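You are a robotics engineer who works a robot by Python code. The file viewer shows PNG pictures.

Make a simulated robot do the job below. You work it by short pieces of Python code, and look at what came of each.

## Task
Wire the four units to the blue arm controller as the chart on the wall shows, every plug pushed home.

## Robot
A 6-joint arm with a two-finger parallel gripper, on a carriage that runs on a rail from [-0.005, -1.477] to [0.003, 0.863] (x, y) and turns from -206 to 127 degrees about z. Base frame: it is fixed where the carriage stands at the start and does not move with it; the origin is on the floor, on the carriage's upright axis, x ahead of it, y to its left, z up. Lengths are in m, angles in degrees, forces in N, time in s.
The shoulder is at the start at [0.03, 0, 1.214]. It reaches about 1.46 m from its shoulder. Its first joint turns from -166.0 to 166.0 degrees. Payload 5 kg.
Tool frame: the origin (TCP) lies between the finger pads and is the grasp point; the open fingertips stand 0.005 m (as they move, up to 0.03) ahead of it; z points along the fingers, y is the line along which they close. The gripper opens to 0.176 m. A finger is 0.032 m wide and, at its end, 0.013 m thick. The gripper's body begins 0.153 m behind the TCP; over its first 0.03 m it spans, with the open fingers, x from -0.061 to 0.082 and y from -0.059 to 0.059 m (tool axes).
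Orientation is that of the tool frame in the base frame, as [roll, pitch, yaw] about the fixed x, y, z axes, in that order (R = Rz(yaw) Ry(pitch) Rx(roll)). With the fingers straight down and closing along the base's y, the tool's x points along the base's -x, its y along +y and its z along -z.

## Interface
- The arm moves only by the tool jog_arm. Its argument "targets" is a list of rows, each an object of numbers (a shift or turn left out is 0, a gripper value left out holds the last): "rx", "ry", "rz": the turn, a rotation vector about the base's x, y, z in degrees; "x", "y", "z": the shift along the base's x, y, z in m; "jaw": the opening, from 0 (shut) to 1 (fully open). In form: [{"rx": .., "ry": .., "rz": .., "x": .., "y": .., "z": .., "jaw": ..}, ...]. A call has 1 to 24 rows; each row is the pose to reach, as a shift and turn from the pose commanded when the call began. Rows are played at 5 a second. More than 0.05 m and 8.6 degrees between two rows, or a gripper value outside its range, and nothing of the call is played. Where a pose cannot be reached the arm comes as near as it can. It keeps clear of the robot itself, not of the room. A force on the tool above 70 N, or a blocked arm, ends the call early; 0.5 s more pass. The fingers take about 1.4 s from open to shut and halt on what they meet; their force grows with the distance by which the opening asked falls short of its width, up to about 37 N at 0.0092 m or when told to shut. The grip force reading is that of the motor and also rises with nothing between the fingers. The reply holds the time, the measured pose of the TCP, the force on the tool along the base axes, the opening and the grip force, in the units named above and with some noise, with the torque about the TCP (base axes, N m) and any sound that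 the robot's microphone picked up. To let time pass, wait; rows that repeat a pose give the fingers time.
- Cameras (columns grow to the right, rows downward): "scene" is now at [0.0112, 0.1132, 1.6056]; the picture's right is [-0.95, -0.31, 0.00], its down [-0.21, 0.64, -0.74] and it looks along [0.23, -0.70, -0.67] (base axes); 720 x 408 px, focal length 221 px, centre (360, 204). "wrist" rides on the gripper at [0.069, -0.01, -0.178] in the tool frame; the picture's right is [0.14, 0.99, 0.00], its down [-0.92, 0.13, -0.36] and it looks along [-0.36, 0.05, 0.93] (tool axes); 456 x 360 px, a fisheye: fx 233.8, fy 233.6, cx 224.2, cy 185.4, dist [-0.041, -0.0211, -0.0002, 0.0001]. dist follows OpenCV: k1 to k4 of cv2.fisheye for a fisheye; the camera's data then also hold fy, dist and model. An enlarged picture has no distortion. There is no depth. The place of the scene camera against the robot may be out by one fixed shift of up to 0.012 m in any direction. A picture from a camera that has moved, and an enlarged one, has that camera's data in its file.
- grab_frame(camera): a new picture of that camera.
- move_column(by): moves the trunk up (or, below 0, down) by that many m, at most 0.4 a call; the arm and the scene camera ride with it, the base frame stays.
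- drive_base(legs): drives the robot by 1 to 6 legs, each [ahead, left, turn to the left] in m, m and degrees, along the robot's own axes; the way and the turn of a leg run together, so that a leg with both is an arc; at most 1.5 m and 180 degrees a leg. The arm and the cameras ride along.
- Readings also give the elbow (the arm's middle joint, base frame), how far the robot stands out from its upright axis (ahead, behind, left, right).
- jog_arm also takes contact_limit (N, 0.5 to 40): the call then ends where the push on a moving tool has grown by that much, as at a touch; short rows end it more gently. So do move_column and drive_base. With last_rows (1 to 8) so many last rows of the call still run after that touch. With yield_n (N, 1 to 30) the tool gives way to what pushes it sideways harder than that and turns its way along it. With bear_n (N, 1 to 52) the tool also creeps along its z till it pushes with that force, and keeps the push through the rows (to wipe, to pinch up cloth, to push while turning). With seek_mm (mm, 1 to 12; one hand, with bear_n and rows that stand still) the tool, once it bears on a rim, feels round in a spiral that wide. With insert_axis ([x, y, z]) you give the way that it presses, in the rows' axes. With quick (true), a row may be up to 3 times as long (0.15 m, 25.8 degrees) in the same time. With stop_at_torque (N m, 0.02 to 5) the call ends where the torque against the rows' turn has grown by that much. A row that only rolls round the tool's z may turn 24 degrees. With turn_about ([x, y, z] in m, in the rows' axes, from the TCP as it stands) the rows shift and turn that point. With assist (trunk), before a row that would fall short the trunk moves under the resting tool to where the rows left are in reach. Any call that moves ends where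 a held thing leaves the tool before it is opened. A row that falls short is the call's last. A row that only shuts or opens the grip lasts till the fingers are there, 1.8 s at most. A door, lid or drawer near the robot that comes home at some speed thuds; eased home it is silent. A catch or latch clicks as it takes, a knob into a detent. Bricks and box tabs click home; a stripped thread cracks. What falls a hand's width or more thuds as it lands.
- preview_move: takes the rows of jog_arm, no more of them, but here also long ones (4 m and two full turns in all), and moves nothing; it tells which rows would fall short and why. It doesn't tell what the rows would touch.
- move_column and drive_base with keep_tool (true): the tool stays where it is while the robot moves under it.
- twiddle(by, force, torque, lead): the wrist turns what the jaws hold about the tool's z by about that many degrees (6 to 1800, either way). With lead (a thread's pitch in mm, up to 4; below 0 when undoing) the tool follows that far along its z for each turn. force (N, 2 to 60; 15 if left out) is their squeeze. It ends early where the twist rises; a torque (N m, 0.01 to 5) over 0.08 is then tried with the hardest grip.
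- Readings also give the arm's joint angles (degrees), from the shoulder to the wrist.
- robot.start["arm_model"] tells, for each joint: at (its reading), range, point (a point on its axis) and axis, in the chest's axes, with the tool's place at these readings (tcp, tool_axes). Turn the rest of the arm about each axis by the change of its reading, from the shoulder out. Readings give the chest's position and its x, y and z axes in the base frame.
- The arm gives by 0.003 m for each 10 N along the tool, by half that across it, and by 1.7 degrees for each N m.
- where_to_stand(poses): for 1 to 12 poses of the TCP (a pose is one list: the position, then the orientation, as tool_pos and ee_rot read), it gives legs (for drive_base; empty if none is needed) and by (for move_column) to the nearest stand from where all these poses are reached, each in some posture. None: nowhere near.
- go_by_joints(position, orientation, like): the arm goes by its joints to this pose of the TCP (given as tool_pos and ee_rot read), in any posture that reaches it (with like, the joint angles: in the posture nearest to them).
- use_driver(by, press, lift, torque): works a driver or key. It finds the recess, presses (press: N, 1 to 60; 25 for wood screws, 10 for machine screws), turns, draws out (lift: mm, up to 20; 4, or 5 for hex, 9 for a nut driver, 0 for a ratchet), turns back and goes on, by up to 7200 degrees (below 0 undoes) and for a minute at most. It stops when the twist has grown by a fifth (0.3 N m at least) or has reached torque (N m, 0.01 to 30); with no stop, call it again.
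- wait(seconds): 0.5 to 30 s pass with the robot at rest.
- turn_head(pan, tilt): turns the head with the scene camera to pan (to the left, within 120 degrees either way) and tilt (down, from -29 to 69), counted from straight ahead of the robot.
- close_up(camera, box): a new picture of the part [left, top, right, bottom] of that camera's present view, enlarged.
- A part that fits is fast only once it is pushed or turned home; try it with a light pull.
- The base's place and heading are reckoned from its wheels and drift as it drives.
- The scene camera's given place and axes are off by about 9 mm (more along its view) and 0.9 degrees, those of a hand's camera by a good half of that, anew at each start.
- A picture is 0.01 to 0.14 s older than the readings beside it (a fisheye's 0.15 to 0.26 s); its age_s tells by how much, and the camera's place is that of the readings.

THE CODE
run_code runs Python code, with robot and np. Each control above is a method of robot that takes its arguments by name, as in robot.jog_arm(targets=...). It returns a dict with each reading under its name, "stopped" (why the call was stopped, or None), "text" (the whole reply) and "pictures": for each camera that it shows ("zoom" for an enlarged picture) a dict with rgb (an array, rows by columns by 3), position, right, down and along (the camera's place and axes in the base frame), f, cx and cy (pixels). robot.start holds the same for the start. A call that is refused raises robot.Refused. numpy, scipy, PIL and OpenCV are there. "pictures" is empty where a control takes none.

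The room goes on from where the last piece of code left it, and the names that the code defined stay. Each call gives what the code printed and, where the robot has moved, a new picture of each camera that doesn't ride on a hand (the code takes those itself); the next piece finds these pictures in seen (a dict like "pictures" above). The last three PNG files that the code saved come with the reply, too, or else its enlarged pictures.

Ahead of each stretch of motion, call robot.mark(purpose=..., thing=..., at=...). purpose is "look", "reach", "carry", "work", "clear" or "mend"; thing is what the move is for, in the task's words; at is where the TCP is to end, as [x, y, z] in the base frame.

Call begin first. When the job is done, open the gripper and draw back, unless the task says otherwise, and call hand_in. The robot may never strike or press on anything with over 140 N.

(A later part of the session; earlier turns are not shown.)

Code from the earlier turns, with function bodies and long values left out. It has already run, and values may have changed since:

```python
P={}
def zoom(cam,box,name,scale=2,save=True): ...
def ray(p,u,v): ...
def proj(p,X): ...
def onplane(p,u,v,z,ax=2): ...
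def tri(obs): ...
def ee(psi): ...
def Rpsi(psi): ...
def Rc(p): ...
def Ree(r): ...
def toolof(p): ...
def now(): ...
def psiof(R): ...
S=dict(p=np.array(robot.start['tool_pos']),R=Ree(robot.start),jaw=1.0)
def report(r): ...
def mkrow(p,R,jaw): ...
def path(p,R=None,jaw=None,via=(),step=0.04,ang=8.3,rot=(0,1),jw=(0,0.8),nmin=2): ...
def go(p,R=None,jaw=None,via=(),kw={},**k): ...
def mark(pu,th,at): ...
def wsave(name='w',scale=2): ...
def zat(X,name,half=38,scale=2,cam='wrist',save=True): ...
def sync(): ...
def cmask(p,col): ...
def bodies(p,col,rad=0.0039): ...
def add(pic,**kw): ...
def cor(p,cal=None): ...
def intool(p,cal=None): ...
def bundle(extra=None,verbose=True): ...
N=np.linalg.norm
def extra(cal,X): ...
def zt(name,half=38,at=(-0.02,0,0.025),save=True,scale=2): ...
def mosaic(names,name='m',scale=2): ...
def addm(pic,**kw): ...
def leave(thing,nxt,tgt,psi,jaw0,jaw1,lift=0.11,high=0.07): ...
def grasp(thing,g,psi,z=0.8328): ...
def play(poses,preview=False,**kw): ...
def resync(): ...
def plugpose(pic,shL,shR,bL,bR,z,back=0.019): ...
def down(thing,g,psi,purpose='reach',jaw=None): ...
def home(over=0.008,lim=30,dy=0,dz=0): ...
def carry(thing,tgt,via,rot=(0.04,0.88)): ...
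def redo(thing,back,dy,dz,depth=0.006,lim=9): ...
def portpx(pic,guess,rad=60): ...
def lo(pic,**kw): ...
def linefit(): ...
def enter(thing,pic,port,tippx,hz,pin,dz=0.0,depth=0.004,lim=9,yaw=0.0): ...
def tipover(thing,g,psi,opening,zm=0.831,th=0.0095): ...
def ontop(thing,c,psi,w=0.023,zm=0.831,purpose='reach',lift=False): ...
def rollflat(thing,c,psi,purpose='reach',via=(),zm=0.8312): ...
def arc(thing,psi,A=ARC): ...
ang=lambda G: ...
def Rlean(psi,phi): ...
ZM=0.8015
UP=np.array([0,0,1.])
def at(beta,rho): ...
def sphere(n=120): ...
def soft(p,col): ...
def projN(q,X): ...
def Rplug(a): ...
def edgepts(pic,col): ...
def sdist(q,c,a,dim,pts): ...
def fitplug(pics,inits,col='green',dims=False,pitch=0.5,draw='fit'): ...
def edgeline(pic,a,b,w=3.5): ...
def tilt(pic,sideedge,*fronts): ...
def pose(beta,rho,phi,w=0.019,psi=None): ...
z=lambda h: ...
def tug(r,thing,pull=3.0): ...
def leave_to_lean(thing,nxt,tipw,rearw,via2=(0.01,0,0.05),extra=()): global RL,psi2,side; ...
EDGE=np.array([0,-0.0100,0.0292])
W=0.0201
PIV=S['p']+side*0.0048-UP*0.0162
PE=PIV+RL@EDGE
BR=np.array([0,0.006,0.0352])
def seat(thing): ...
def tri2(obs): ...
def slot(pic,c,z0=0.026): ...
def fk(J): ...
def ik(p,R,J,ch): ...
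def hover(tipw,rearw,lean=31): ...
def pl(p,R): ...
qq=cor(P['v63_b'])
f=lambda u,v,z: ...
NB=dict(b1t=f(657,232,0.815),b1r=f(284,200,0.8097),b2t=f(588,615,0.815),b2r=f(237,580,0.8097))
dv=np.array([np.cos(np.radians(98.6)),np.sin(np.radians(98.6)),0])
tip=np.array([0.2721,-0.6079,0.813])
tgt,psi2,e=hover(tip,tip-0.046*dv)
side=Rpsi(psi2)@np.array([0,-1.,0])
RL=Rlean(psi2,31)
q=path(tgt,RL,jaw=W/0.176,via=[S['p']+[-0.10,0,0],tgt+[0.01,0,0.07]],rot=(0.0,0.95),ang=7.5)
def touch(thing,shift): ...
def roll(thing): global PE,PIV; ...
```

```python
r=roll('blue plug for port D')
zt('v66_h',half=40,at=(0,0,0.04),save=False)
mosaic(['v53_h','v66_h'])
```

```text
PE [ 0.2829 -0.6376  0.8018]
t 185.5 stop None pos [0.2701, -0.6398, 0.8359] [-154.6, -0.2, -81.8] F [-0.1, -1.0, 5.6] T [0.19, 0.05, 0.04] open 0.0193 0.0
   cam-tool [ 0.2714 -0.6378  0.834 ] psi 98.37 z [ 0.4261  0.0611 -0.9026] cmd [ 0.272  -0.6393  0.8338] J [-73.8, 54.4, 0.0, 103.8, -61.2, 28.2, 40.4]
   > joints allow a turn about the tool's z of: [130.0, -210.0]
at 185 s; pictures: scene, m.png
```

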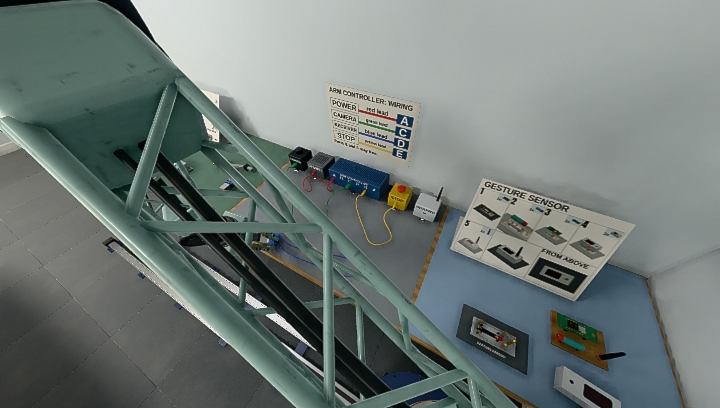

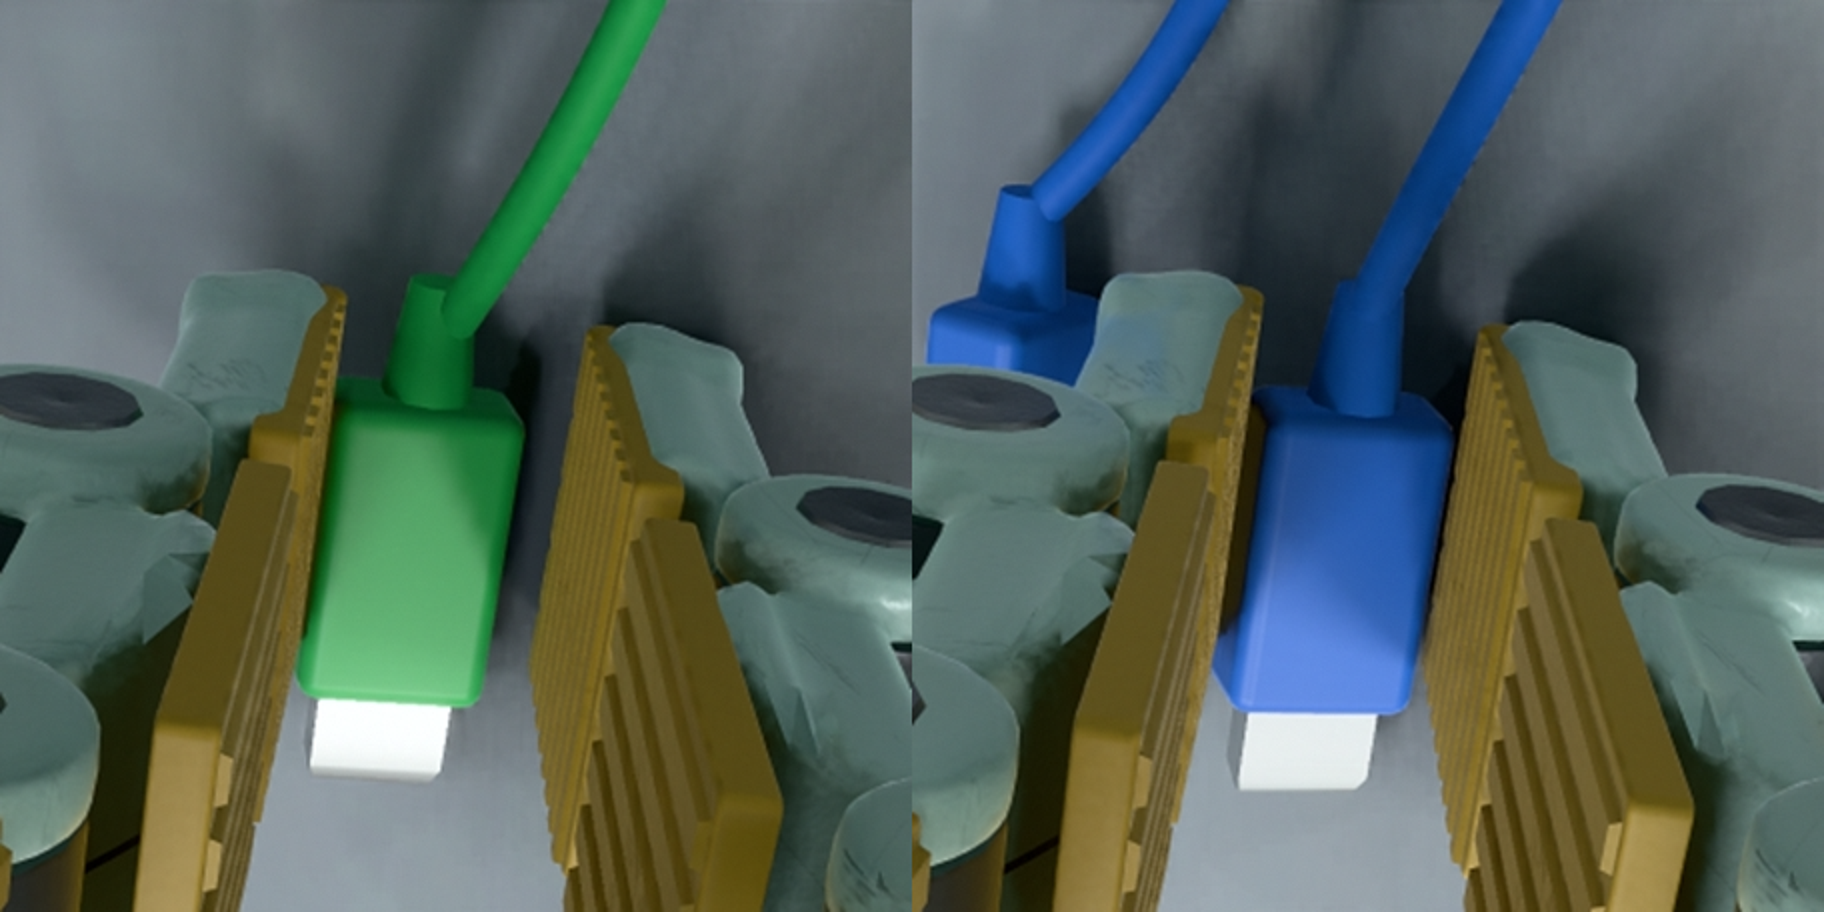

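```python
mark('reach','blue plug for port D',S['p'])
r=play([(S['p'],S['R'],0.014/0.176)])
zt('v67_h',half=40,at=(0,0,0.04),save=False)
mosaic(['v54_h','v67_h'])
```

```text
t 186.0 stop None pos [0.2701, -0.6398, 0.8359] [-154.5, 0.0, -81.8] F [0.5, -0.5, 5.0] T [0.01, -0.03, -0.01] open 0.0193 16.5
   cam-tool [ 0.2709 -0.6393  0.8345] psi 98.36 z [ 0.4279  0.0616 -0.9017] cmd [ 0.272  -0.6393  0.8338] J [-73.8, 54.4, 0.0, 104.0, -61.6, 28.0, 40.9]
   > mean force: [-0.34, -0.12, 5.82]
   > joints allow a turn about the tool's z of: [130.0, -210.0]
at 186 s; pictures: scene, m.png
```

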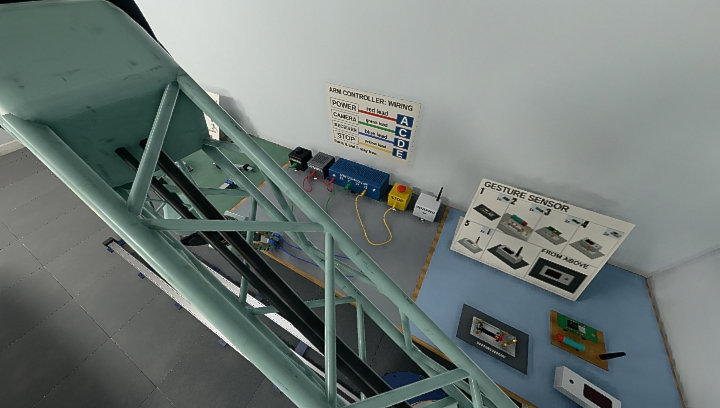

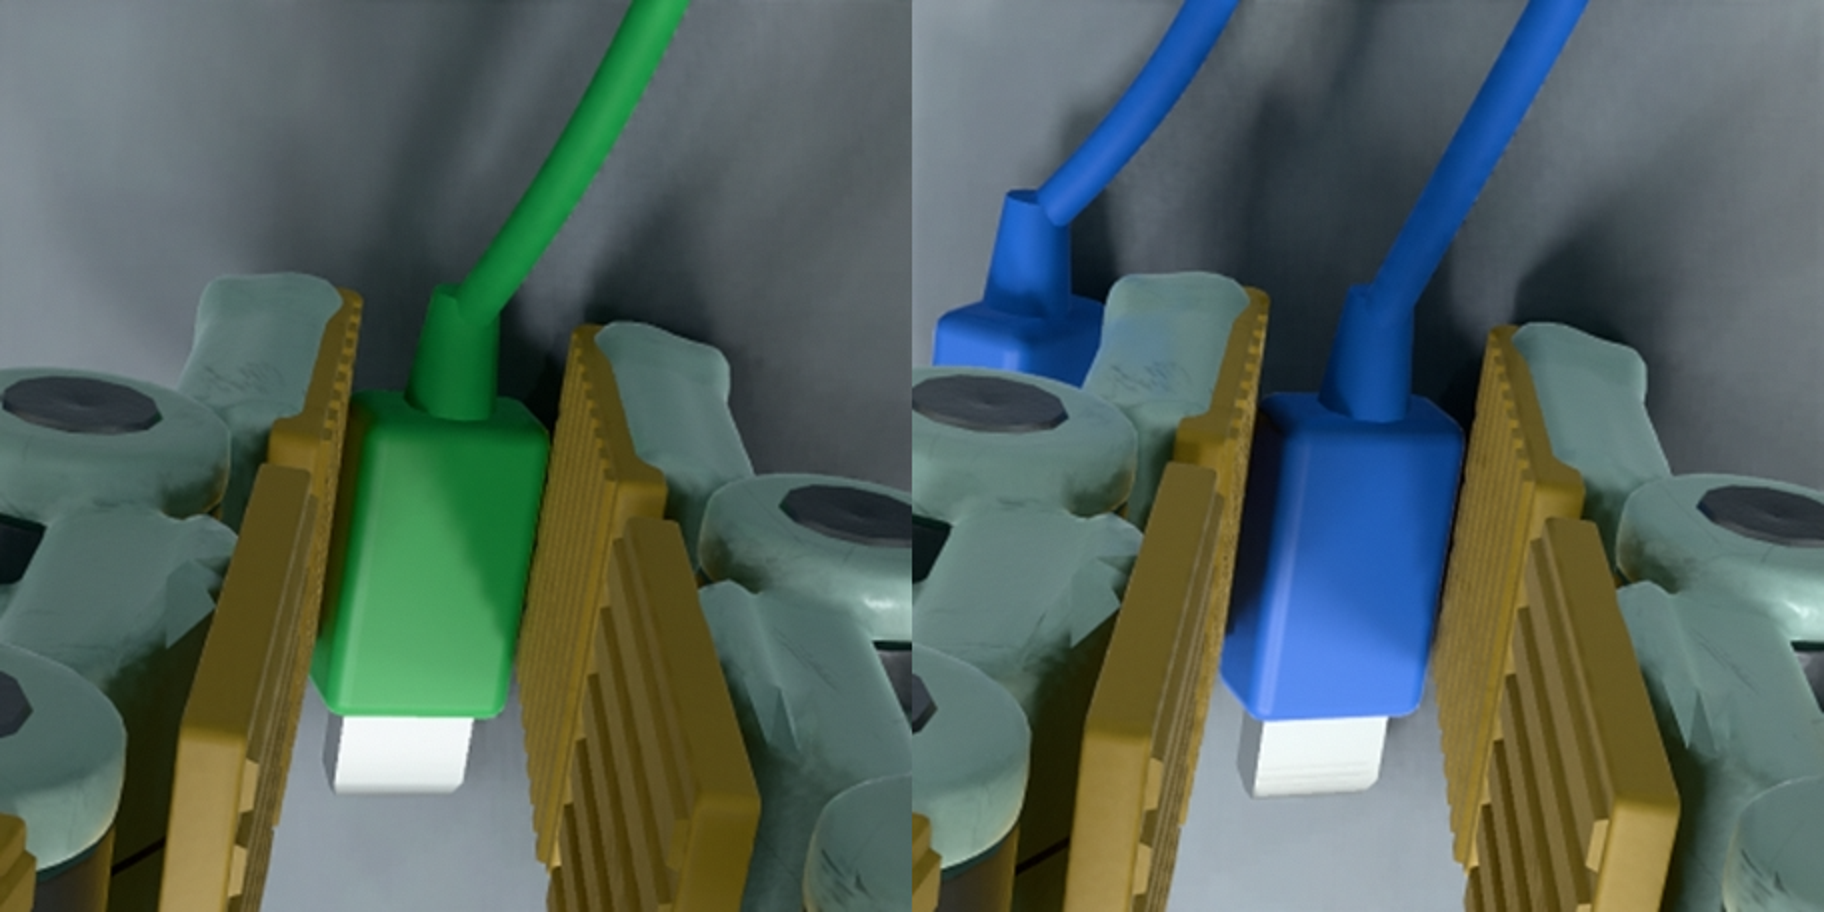

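```python
b2n=onplane(cor(P['v67_h']),(1020-912)/2,345/2,0.8175)
def upright(thing,drag,zend):
    c=S['p']+S['R']@BR; c1=c.copy(); c1[2]=zend-BR[2]
    q=[(c+(c1-c)*min(1,(i+1)/3)+side*drag[i]-Rlean(psi2,phi)@BR, Rlean(psi2,phi), S['jaw']) for i,phi in enumerate((22,17,11,5,0))]
    mark('work',thing,q[-1][0]); return play(q)
r=upright('blue plug for port D',(0.0012,0.0022,0.0024,0.0018,0.001),0.8325)
print('b2 near face from TCP',(b2n-now()[0])@side)
zt('v68_h',half=40,at=(0,0,0.04),save=False)
mosaic(['v55_h','v68_h'])
```

```text
t 187.5 stop None pos [0.2884, -0.6354, 0.8341] [-179.8, -0.2, -81.5] F [-0.9, -1.4, 5.8] T [0.05, -0.07, 0.01] open 0.0176 10.7
   cam-tool [ 0.2867 -0.6348  0.8345] psi 98.62 z [ 0.0029  0.0017 -1.    ] cmd [ 0.2885 -0.6368  0.8325] J [-63.2, 54.7, 0.0, 95.4, -0.4, 29.9, -26.6]
   > joints allow a turn about the tool's z of: [200.0, -140.0]
b2 near face from TCP 0.02583834811355619
at 187 s; pictures: scene, m.png
```

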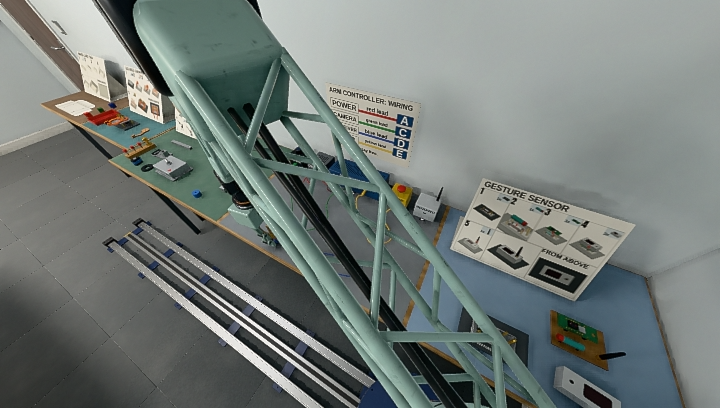

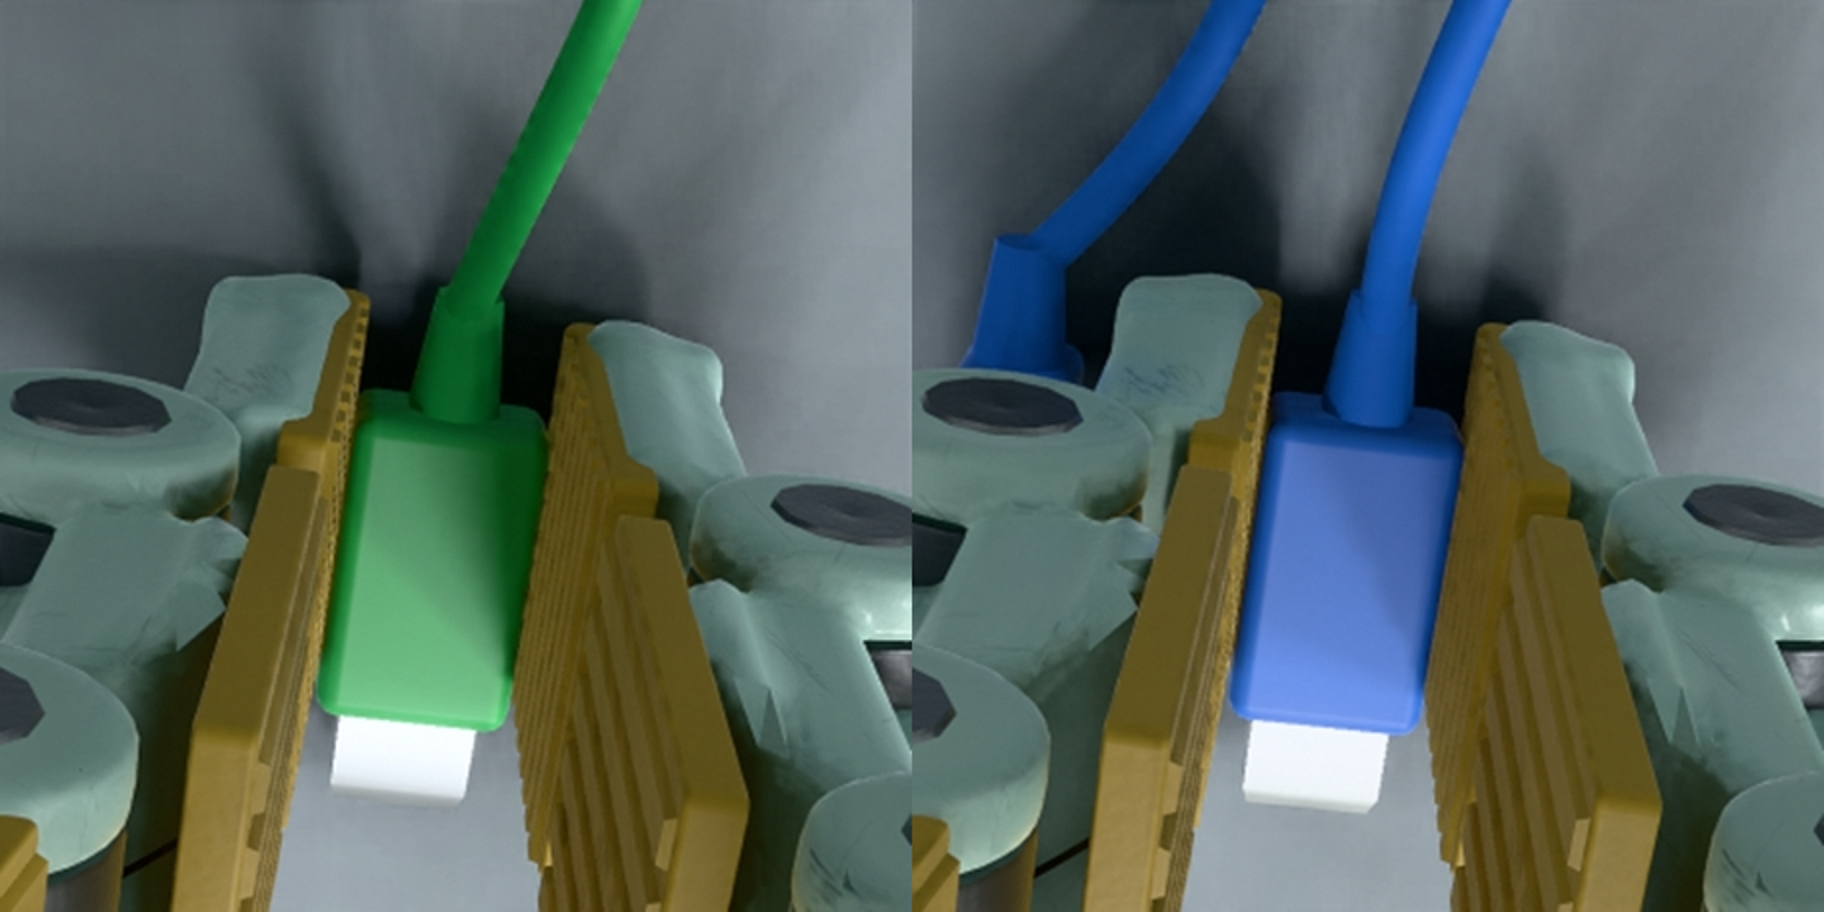

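```python
def seat(thing,o=0.0):
    p=S['p'].copy(); z=lambda h:np.array([p[0],p[1],h+o]); R=S['R']; j=S['jaw']
    mark('reach',thing,z(0.8295))
    return play([(z(h),R,j) for h in (0.8305,0.828,0.8265) if h+o<p[2]-0.001]+[(z(0.8295),R,0.05),(z(0.8295),R,0)])
r=seat('blue plug for port D',0.0015)
zt('v69_h',half=40,at=(0,0,0.04),save=False)
mosaic(['v56_h','v69_h'])
```

```text
t 188.4 stop None pos [0.2886, -0.6353, 0.8339] [-179.7, 0.0, -81.6] F [-0.8, -0.2, 9.4] T [0.05, -0.16, 0.01] open 0.0176 32.1
   cam-tool [ 0.2887 -0.636   0.8344] psi 98.42 z [ 0.005   0.0015 -1.    ] cmd [ 0.2885 -0.6368  0.831 ] J [-63.2, 54.7, 0.0, 95.5, -0.5, 29.7, -26.3]
   > joints allow a turn about the tool's z of: [200.0, -140.0]
at 188 s; pictures: scene, m.png
```

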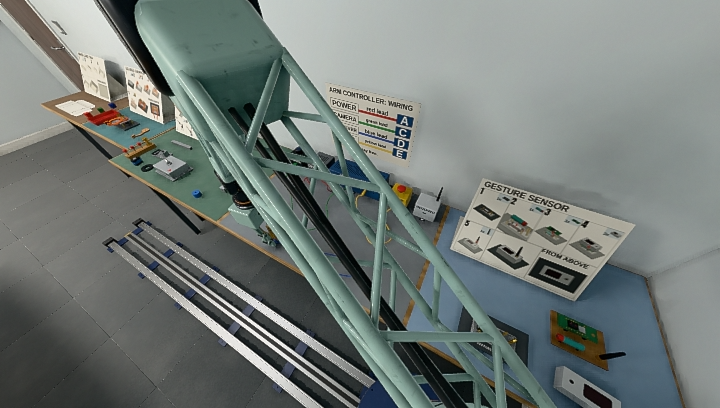

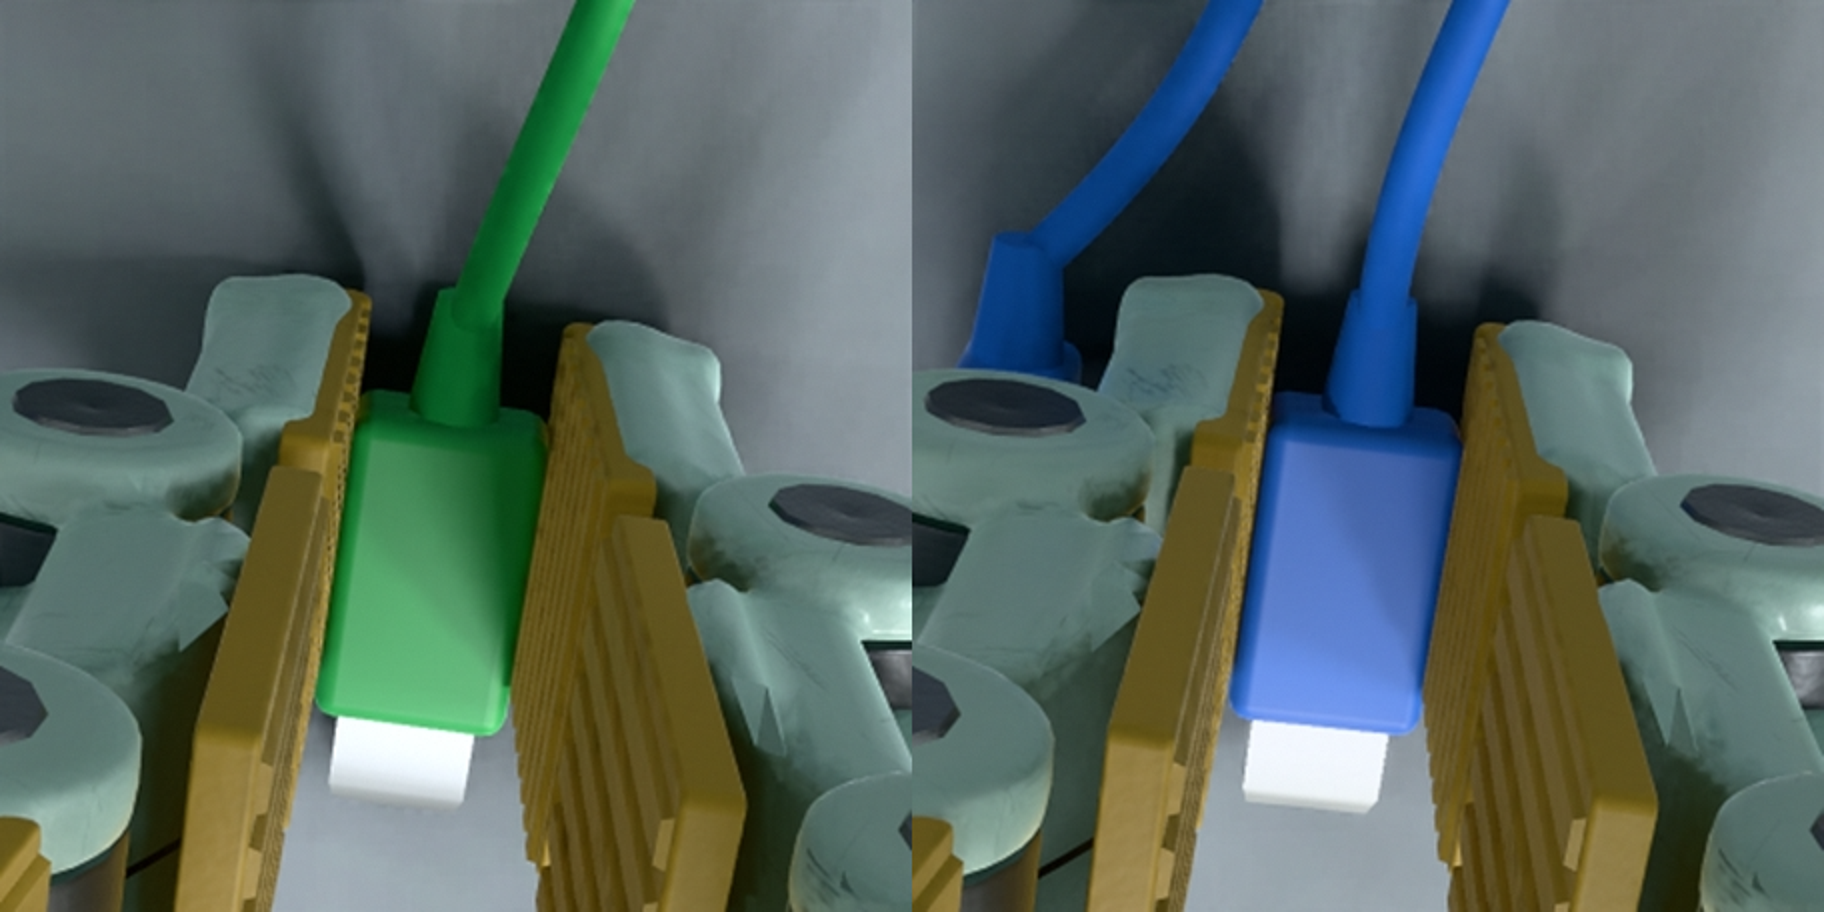

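```python
p=S['p'].copy(); p[2]=0.8295
mark('reach','blue plug for port D',p)
r=play([(p,S['R'],0.016/0.176)])
zt('v70_h',half=40,at=(0,0,0.04),save=False)
mosaic(['v56_h','v70_h'])
```

```text
t 189.4 stop None pos [0.2873, -0.6357, 0.8327] [-179.5, -0.3, -81.8] F [-2.6, -1.8, 7.1] T [0.0, -0.14, -0.02] open 0.0165 0.0
   cam-tool [ 0.2848 -0.6337  0.8326] psi 98.36 z [ 0.01    0.0013 -0.9999] cmd [ 0.2885 -0.6368  0.8295] J [-63.4, 54.8, 0.0, 95.6, -1.1, 29.5, -25.5]
   > joints allow a turn about the tool's z of: [200.0, -140.0]
at 189 s; pictures: scene, m.png
```

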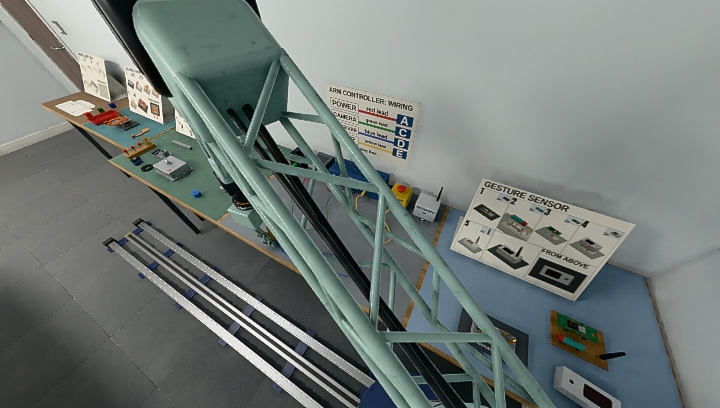

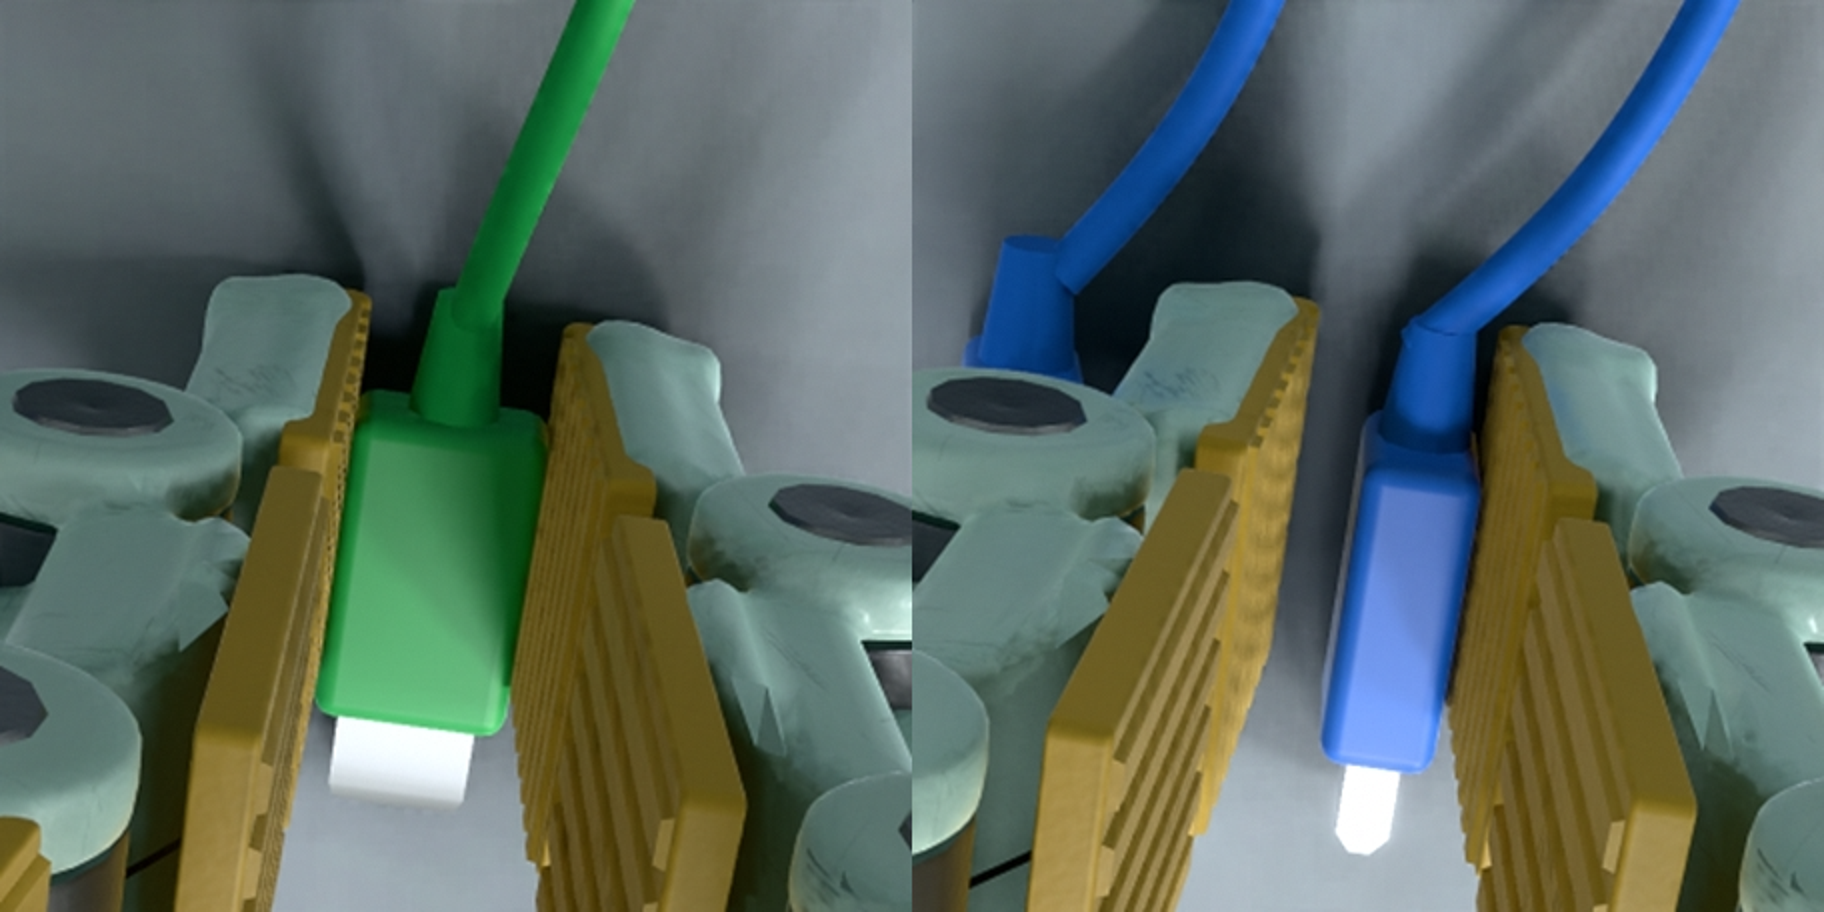

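```python
qt=intool(P['v70_h']); f=lambda u,v,z:onplane(qt,(u%912)/2,v/2,z)
a,b,tp=f(1421,474,0.0127),f(1378,768,0.0127),f(1362,852,0.0155); print(a,b,tp)
base=S['p']+[-0.0004,0,0.0022]
d=S['R']@(b-a); d[2]=0; d/=N(d); print('psi',np.degrees(np.arctan2(d[1],d[0])))
psi2=np.degrees(np.arctan2(d[1],d[0])); dv=d; side=Rpsi(psi2)@np.array([0,-1.,0])
W=0.0192; EDGE=np.array([0,-0.0096,0.0292]); RL=Rlean(psi2,32)
mid=base+S['R']@((a+b)/2); tipw=base+S['R']@tp
e=mid+dv*((tipw-mid)@dv-0.029); e[2]=mid[2]+0.005; tgt=e-RL@EDGE; print('e',e,'tgt',tgt)
LE=np.array([0,0.0096,0.0292]); l0=base+S['R']@LE; l1=tgt+RL@LE
q=[]
for phi,sx,sz in ((0,0,0.18),(6,0.1,0.55),(14,0.2,0.85),(22,0.35,1),(29,0.7,1),(32,1,1)):
    R=Rlean(psi2,phi); l=l0+(l1-l0)*[sx,sx,sz]; q.append((l-R@LE,R,W/0.176))
    u=q[-1][0]+R@EDGE-mid; print(phi,'upper edge side/height vs top',round(u@side,4),round(u[2],4),'lower',round((l-mid)@side,4))
```

```text
[0.0071 0.0042 0.0127] [-0.019   0.0046  0.0127] [-0.0284  0.0046  0.0155]
psi 99.45582162714783
e [ 0.284 -0.638  0.824] tgt [ 0.2607 -0.6419  0.8437]
0 upper edge side/height vs top 0.0139 -0.0145 lower -0.0053
6 upper edge side/height vs top 0.0127 -0.0083 lower -0.0064
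14 upper edge side/height vs top 0.0111 -0.0022 lower -0.0075
22 upper edge side/height vs top 0.0087 0.002 lower -0.0092
29 upper edge side/height vs top 0.0038 0.0041 lower -0.013
32 upper edge side/height vs top 0.0 0.005 lower -0.0163
at 189 s; pictures: none, as the robot has not moved
```

```python
mark('mend','blue plug for port D',tgt)
r=play(q)
zt('v71_h',half=40,at=(0,0,0.04),save=False)
mosaic(['v37_h','v71_h','v38_h'])
```

```text
t 191.5 stop None pos [0.2601, -0.6431, 0.8432] [-148.2, 0.1, -80.7] F [0.8, 0.0, 0.0] T [0.0, 0.03, -0.02] open 0.0193 0.0
   cam-tool [ 0.2617 -0.6417  0.8421] psi 99.55 z [ 0.521   0.0893 -0.8488] cmd [ 0.2607 -0.6419  0.8437] J [-76.9, 54.5, 0.0, 106.1, -72.6, 32.4, 53.2]
   > joints allow a turn about the tool's z of: [120.0, -220.0]
at 192 s; pictures: scene, m.png
```

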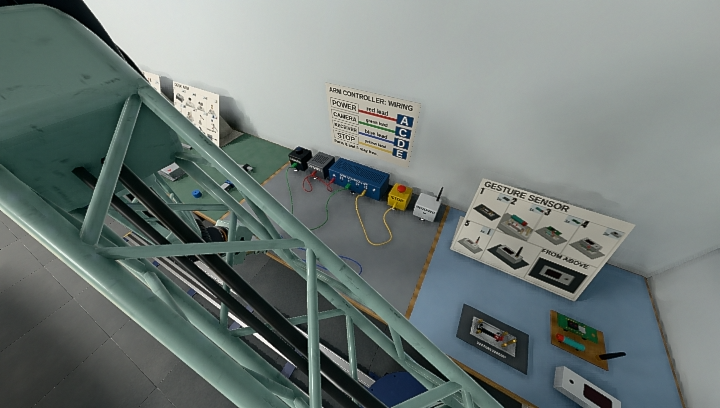

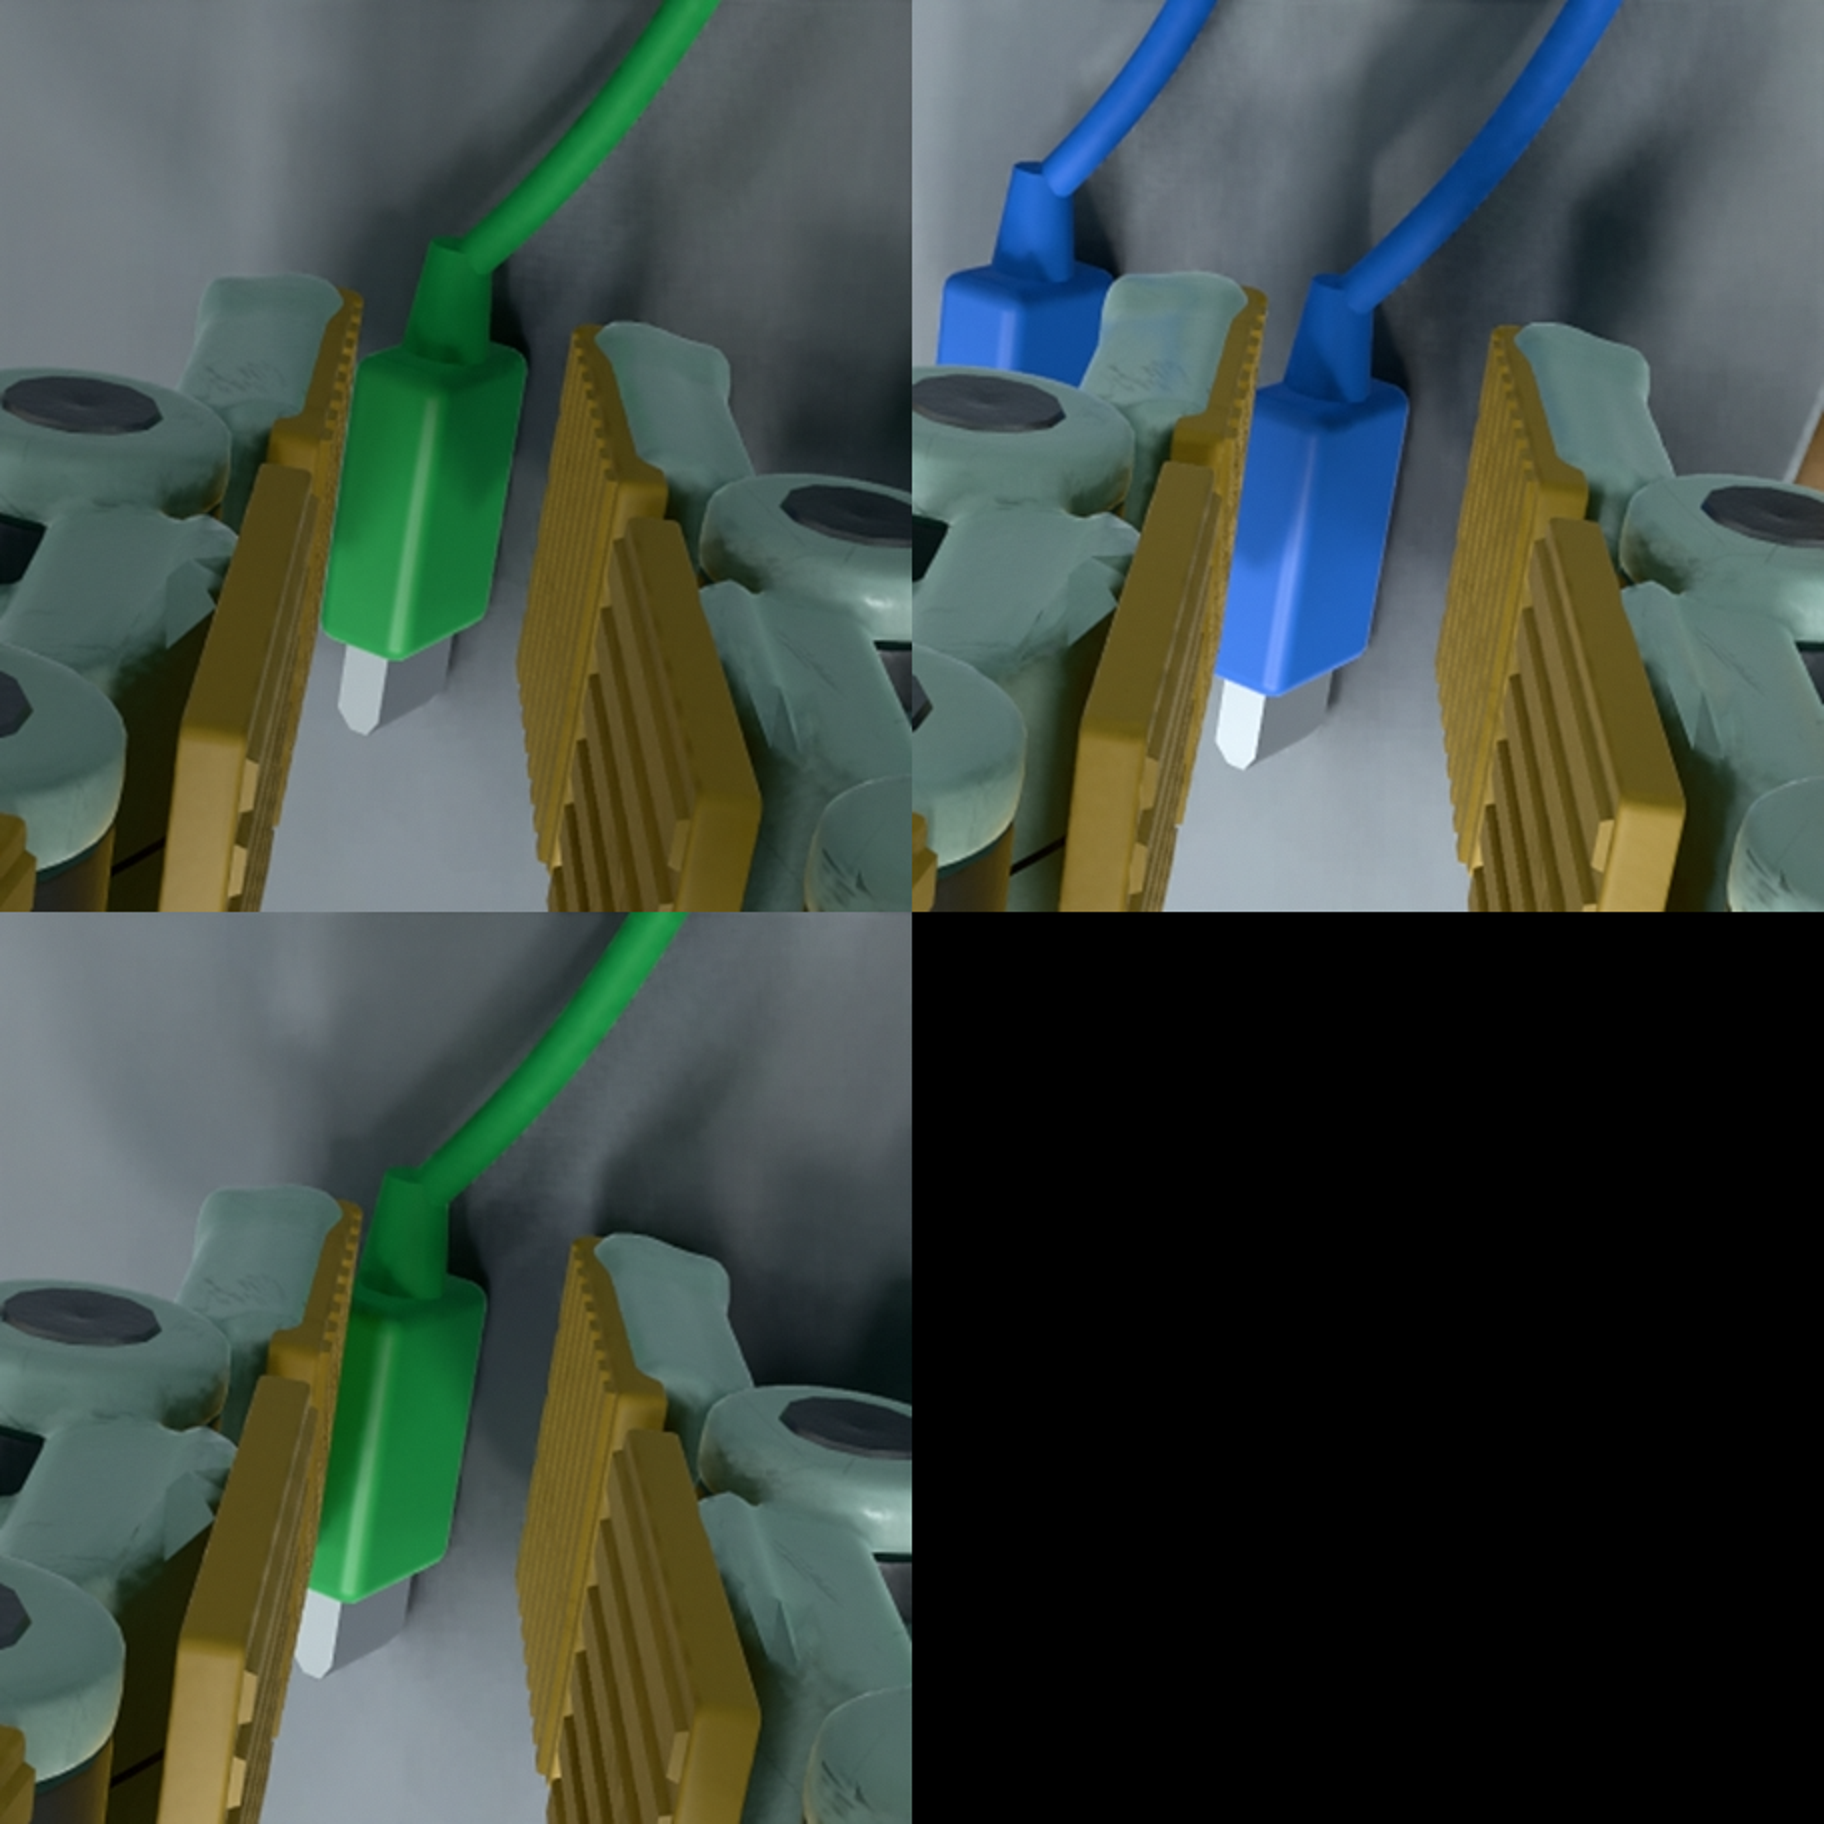

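```python
p0=S['p']+side*0.0003+dv*0.002; mark('mend','blue plug for port D',p0-[0,0,0.005])
r=play([(p0-[0,0,dz],RL,S['jaw']) for dz in (.0015,.0035,.005,.0065,.008,.0095,.011)],contact_limit=2.5)
zt('v72_h',half=40,at=(0,0,0.04),save=False)
def roll(thing,purpose='work'):
    global PIV,PE
    PIV=S['p']+side*0.0052-UP*0.0162; PE=PIV+RL@EDGE; print('PE',PE)
    q=[(at(b,0.0150),S['R'],S['jaw']) for b in (-18,-11,-3,5,13,20,25,29)]+[pose(33,0.0149,31.4,W),pose(37,0.0147,29.8,W),pose(41,0.0146,28.3,W)]
    mark(purpose,thing,q[-1][0]); return play(q)
if r['stopped']: r=roll('blue plug for port D','mend')
zt('v73_h',half=40,at=(0,0,0.04),save=False)
mosaic(['v38_h','v72_h','v42_h','v73_h'])
```

```text
t 193.1 stop stopped in row 5: the force on the tool changed by as much as was asked; the commanded pose now lies on the row's line, as far along as the tool got pos [0.2592, -0.6391, 0.8369] [-148.2, 0.1, -80.7] F [0.3, 0.0, 0.1] T [-0.01, -0.04, 0.01] open 0.0193 0.0
   cam-tool [ 0.2596 -0.6389  0.837 ] psi 99.51 z [ 0.5208  0.0889 -0.849 ] cmd [ 0.2607 -0.6399  0.837 ] J [-77.0, 55.1, 0.0, 105.7, -72.7, 32.4, 53.5]
   > joints allow a turn about the tool's z of: [120.0, -220.0]
   > stopped in row 5: the force on the tool changed by as much as was asked; the commanded pose now lies on the row's line, as far along as the tool got
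PE [ 0.2891 -0.6352  0.8011]
t 196.0 stop None pos [0.2752, -0.6362, 0.8357] [-151.6, -0.1, -80.7] F [0.0, -0.4, 5.1] T [-0.08, -0.05, -0.03] open 0.0193 0.0
   cam-tool [ 0.2753 -0.6345  0.8347] psi 99.51 z [ 0.4684  0.0786 -0.88  ] cmd [ 0.2765 -0.6372  0.8333] J [-74.5, 54.8, 0.0, 104.3, -67.6, 29.6, 46.0]
   > joints allow a turn about the tool's z of: [120.0, -220.0]
at 196 s; pictures: scene, m.png
```

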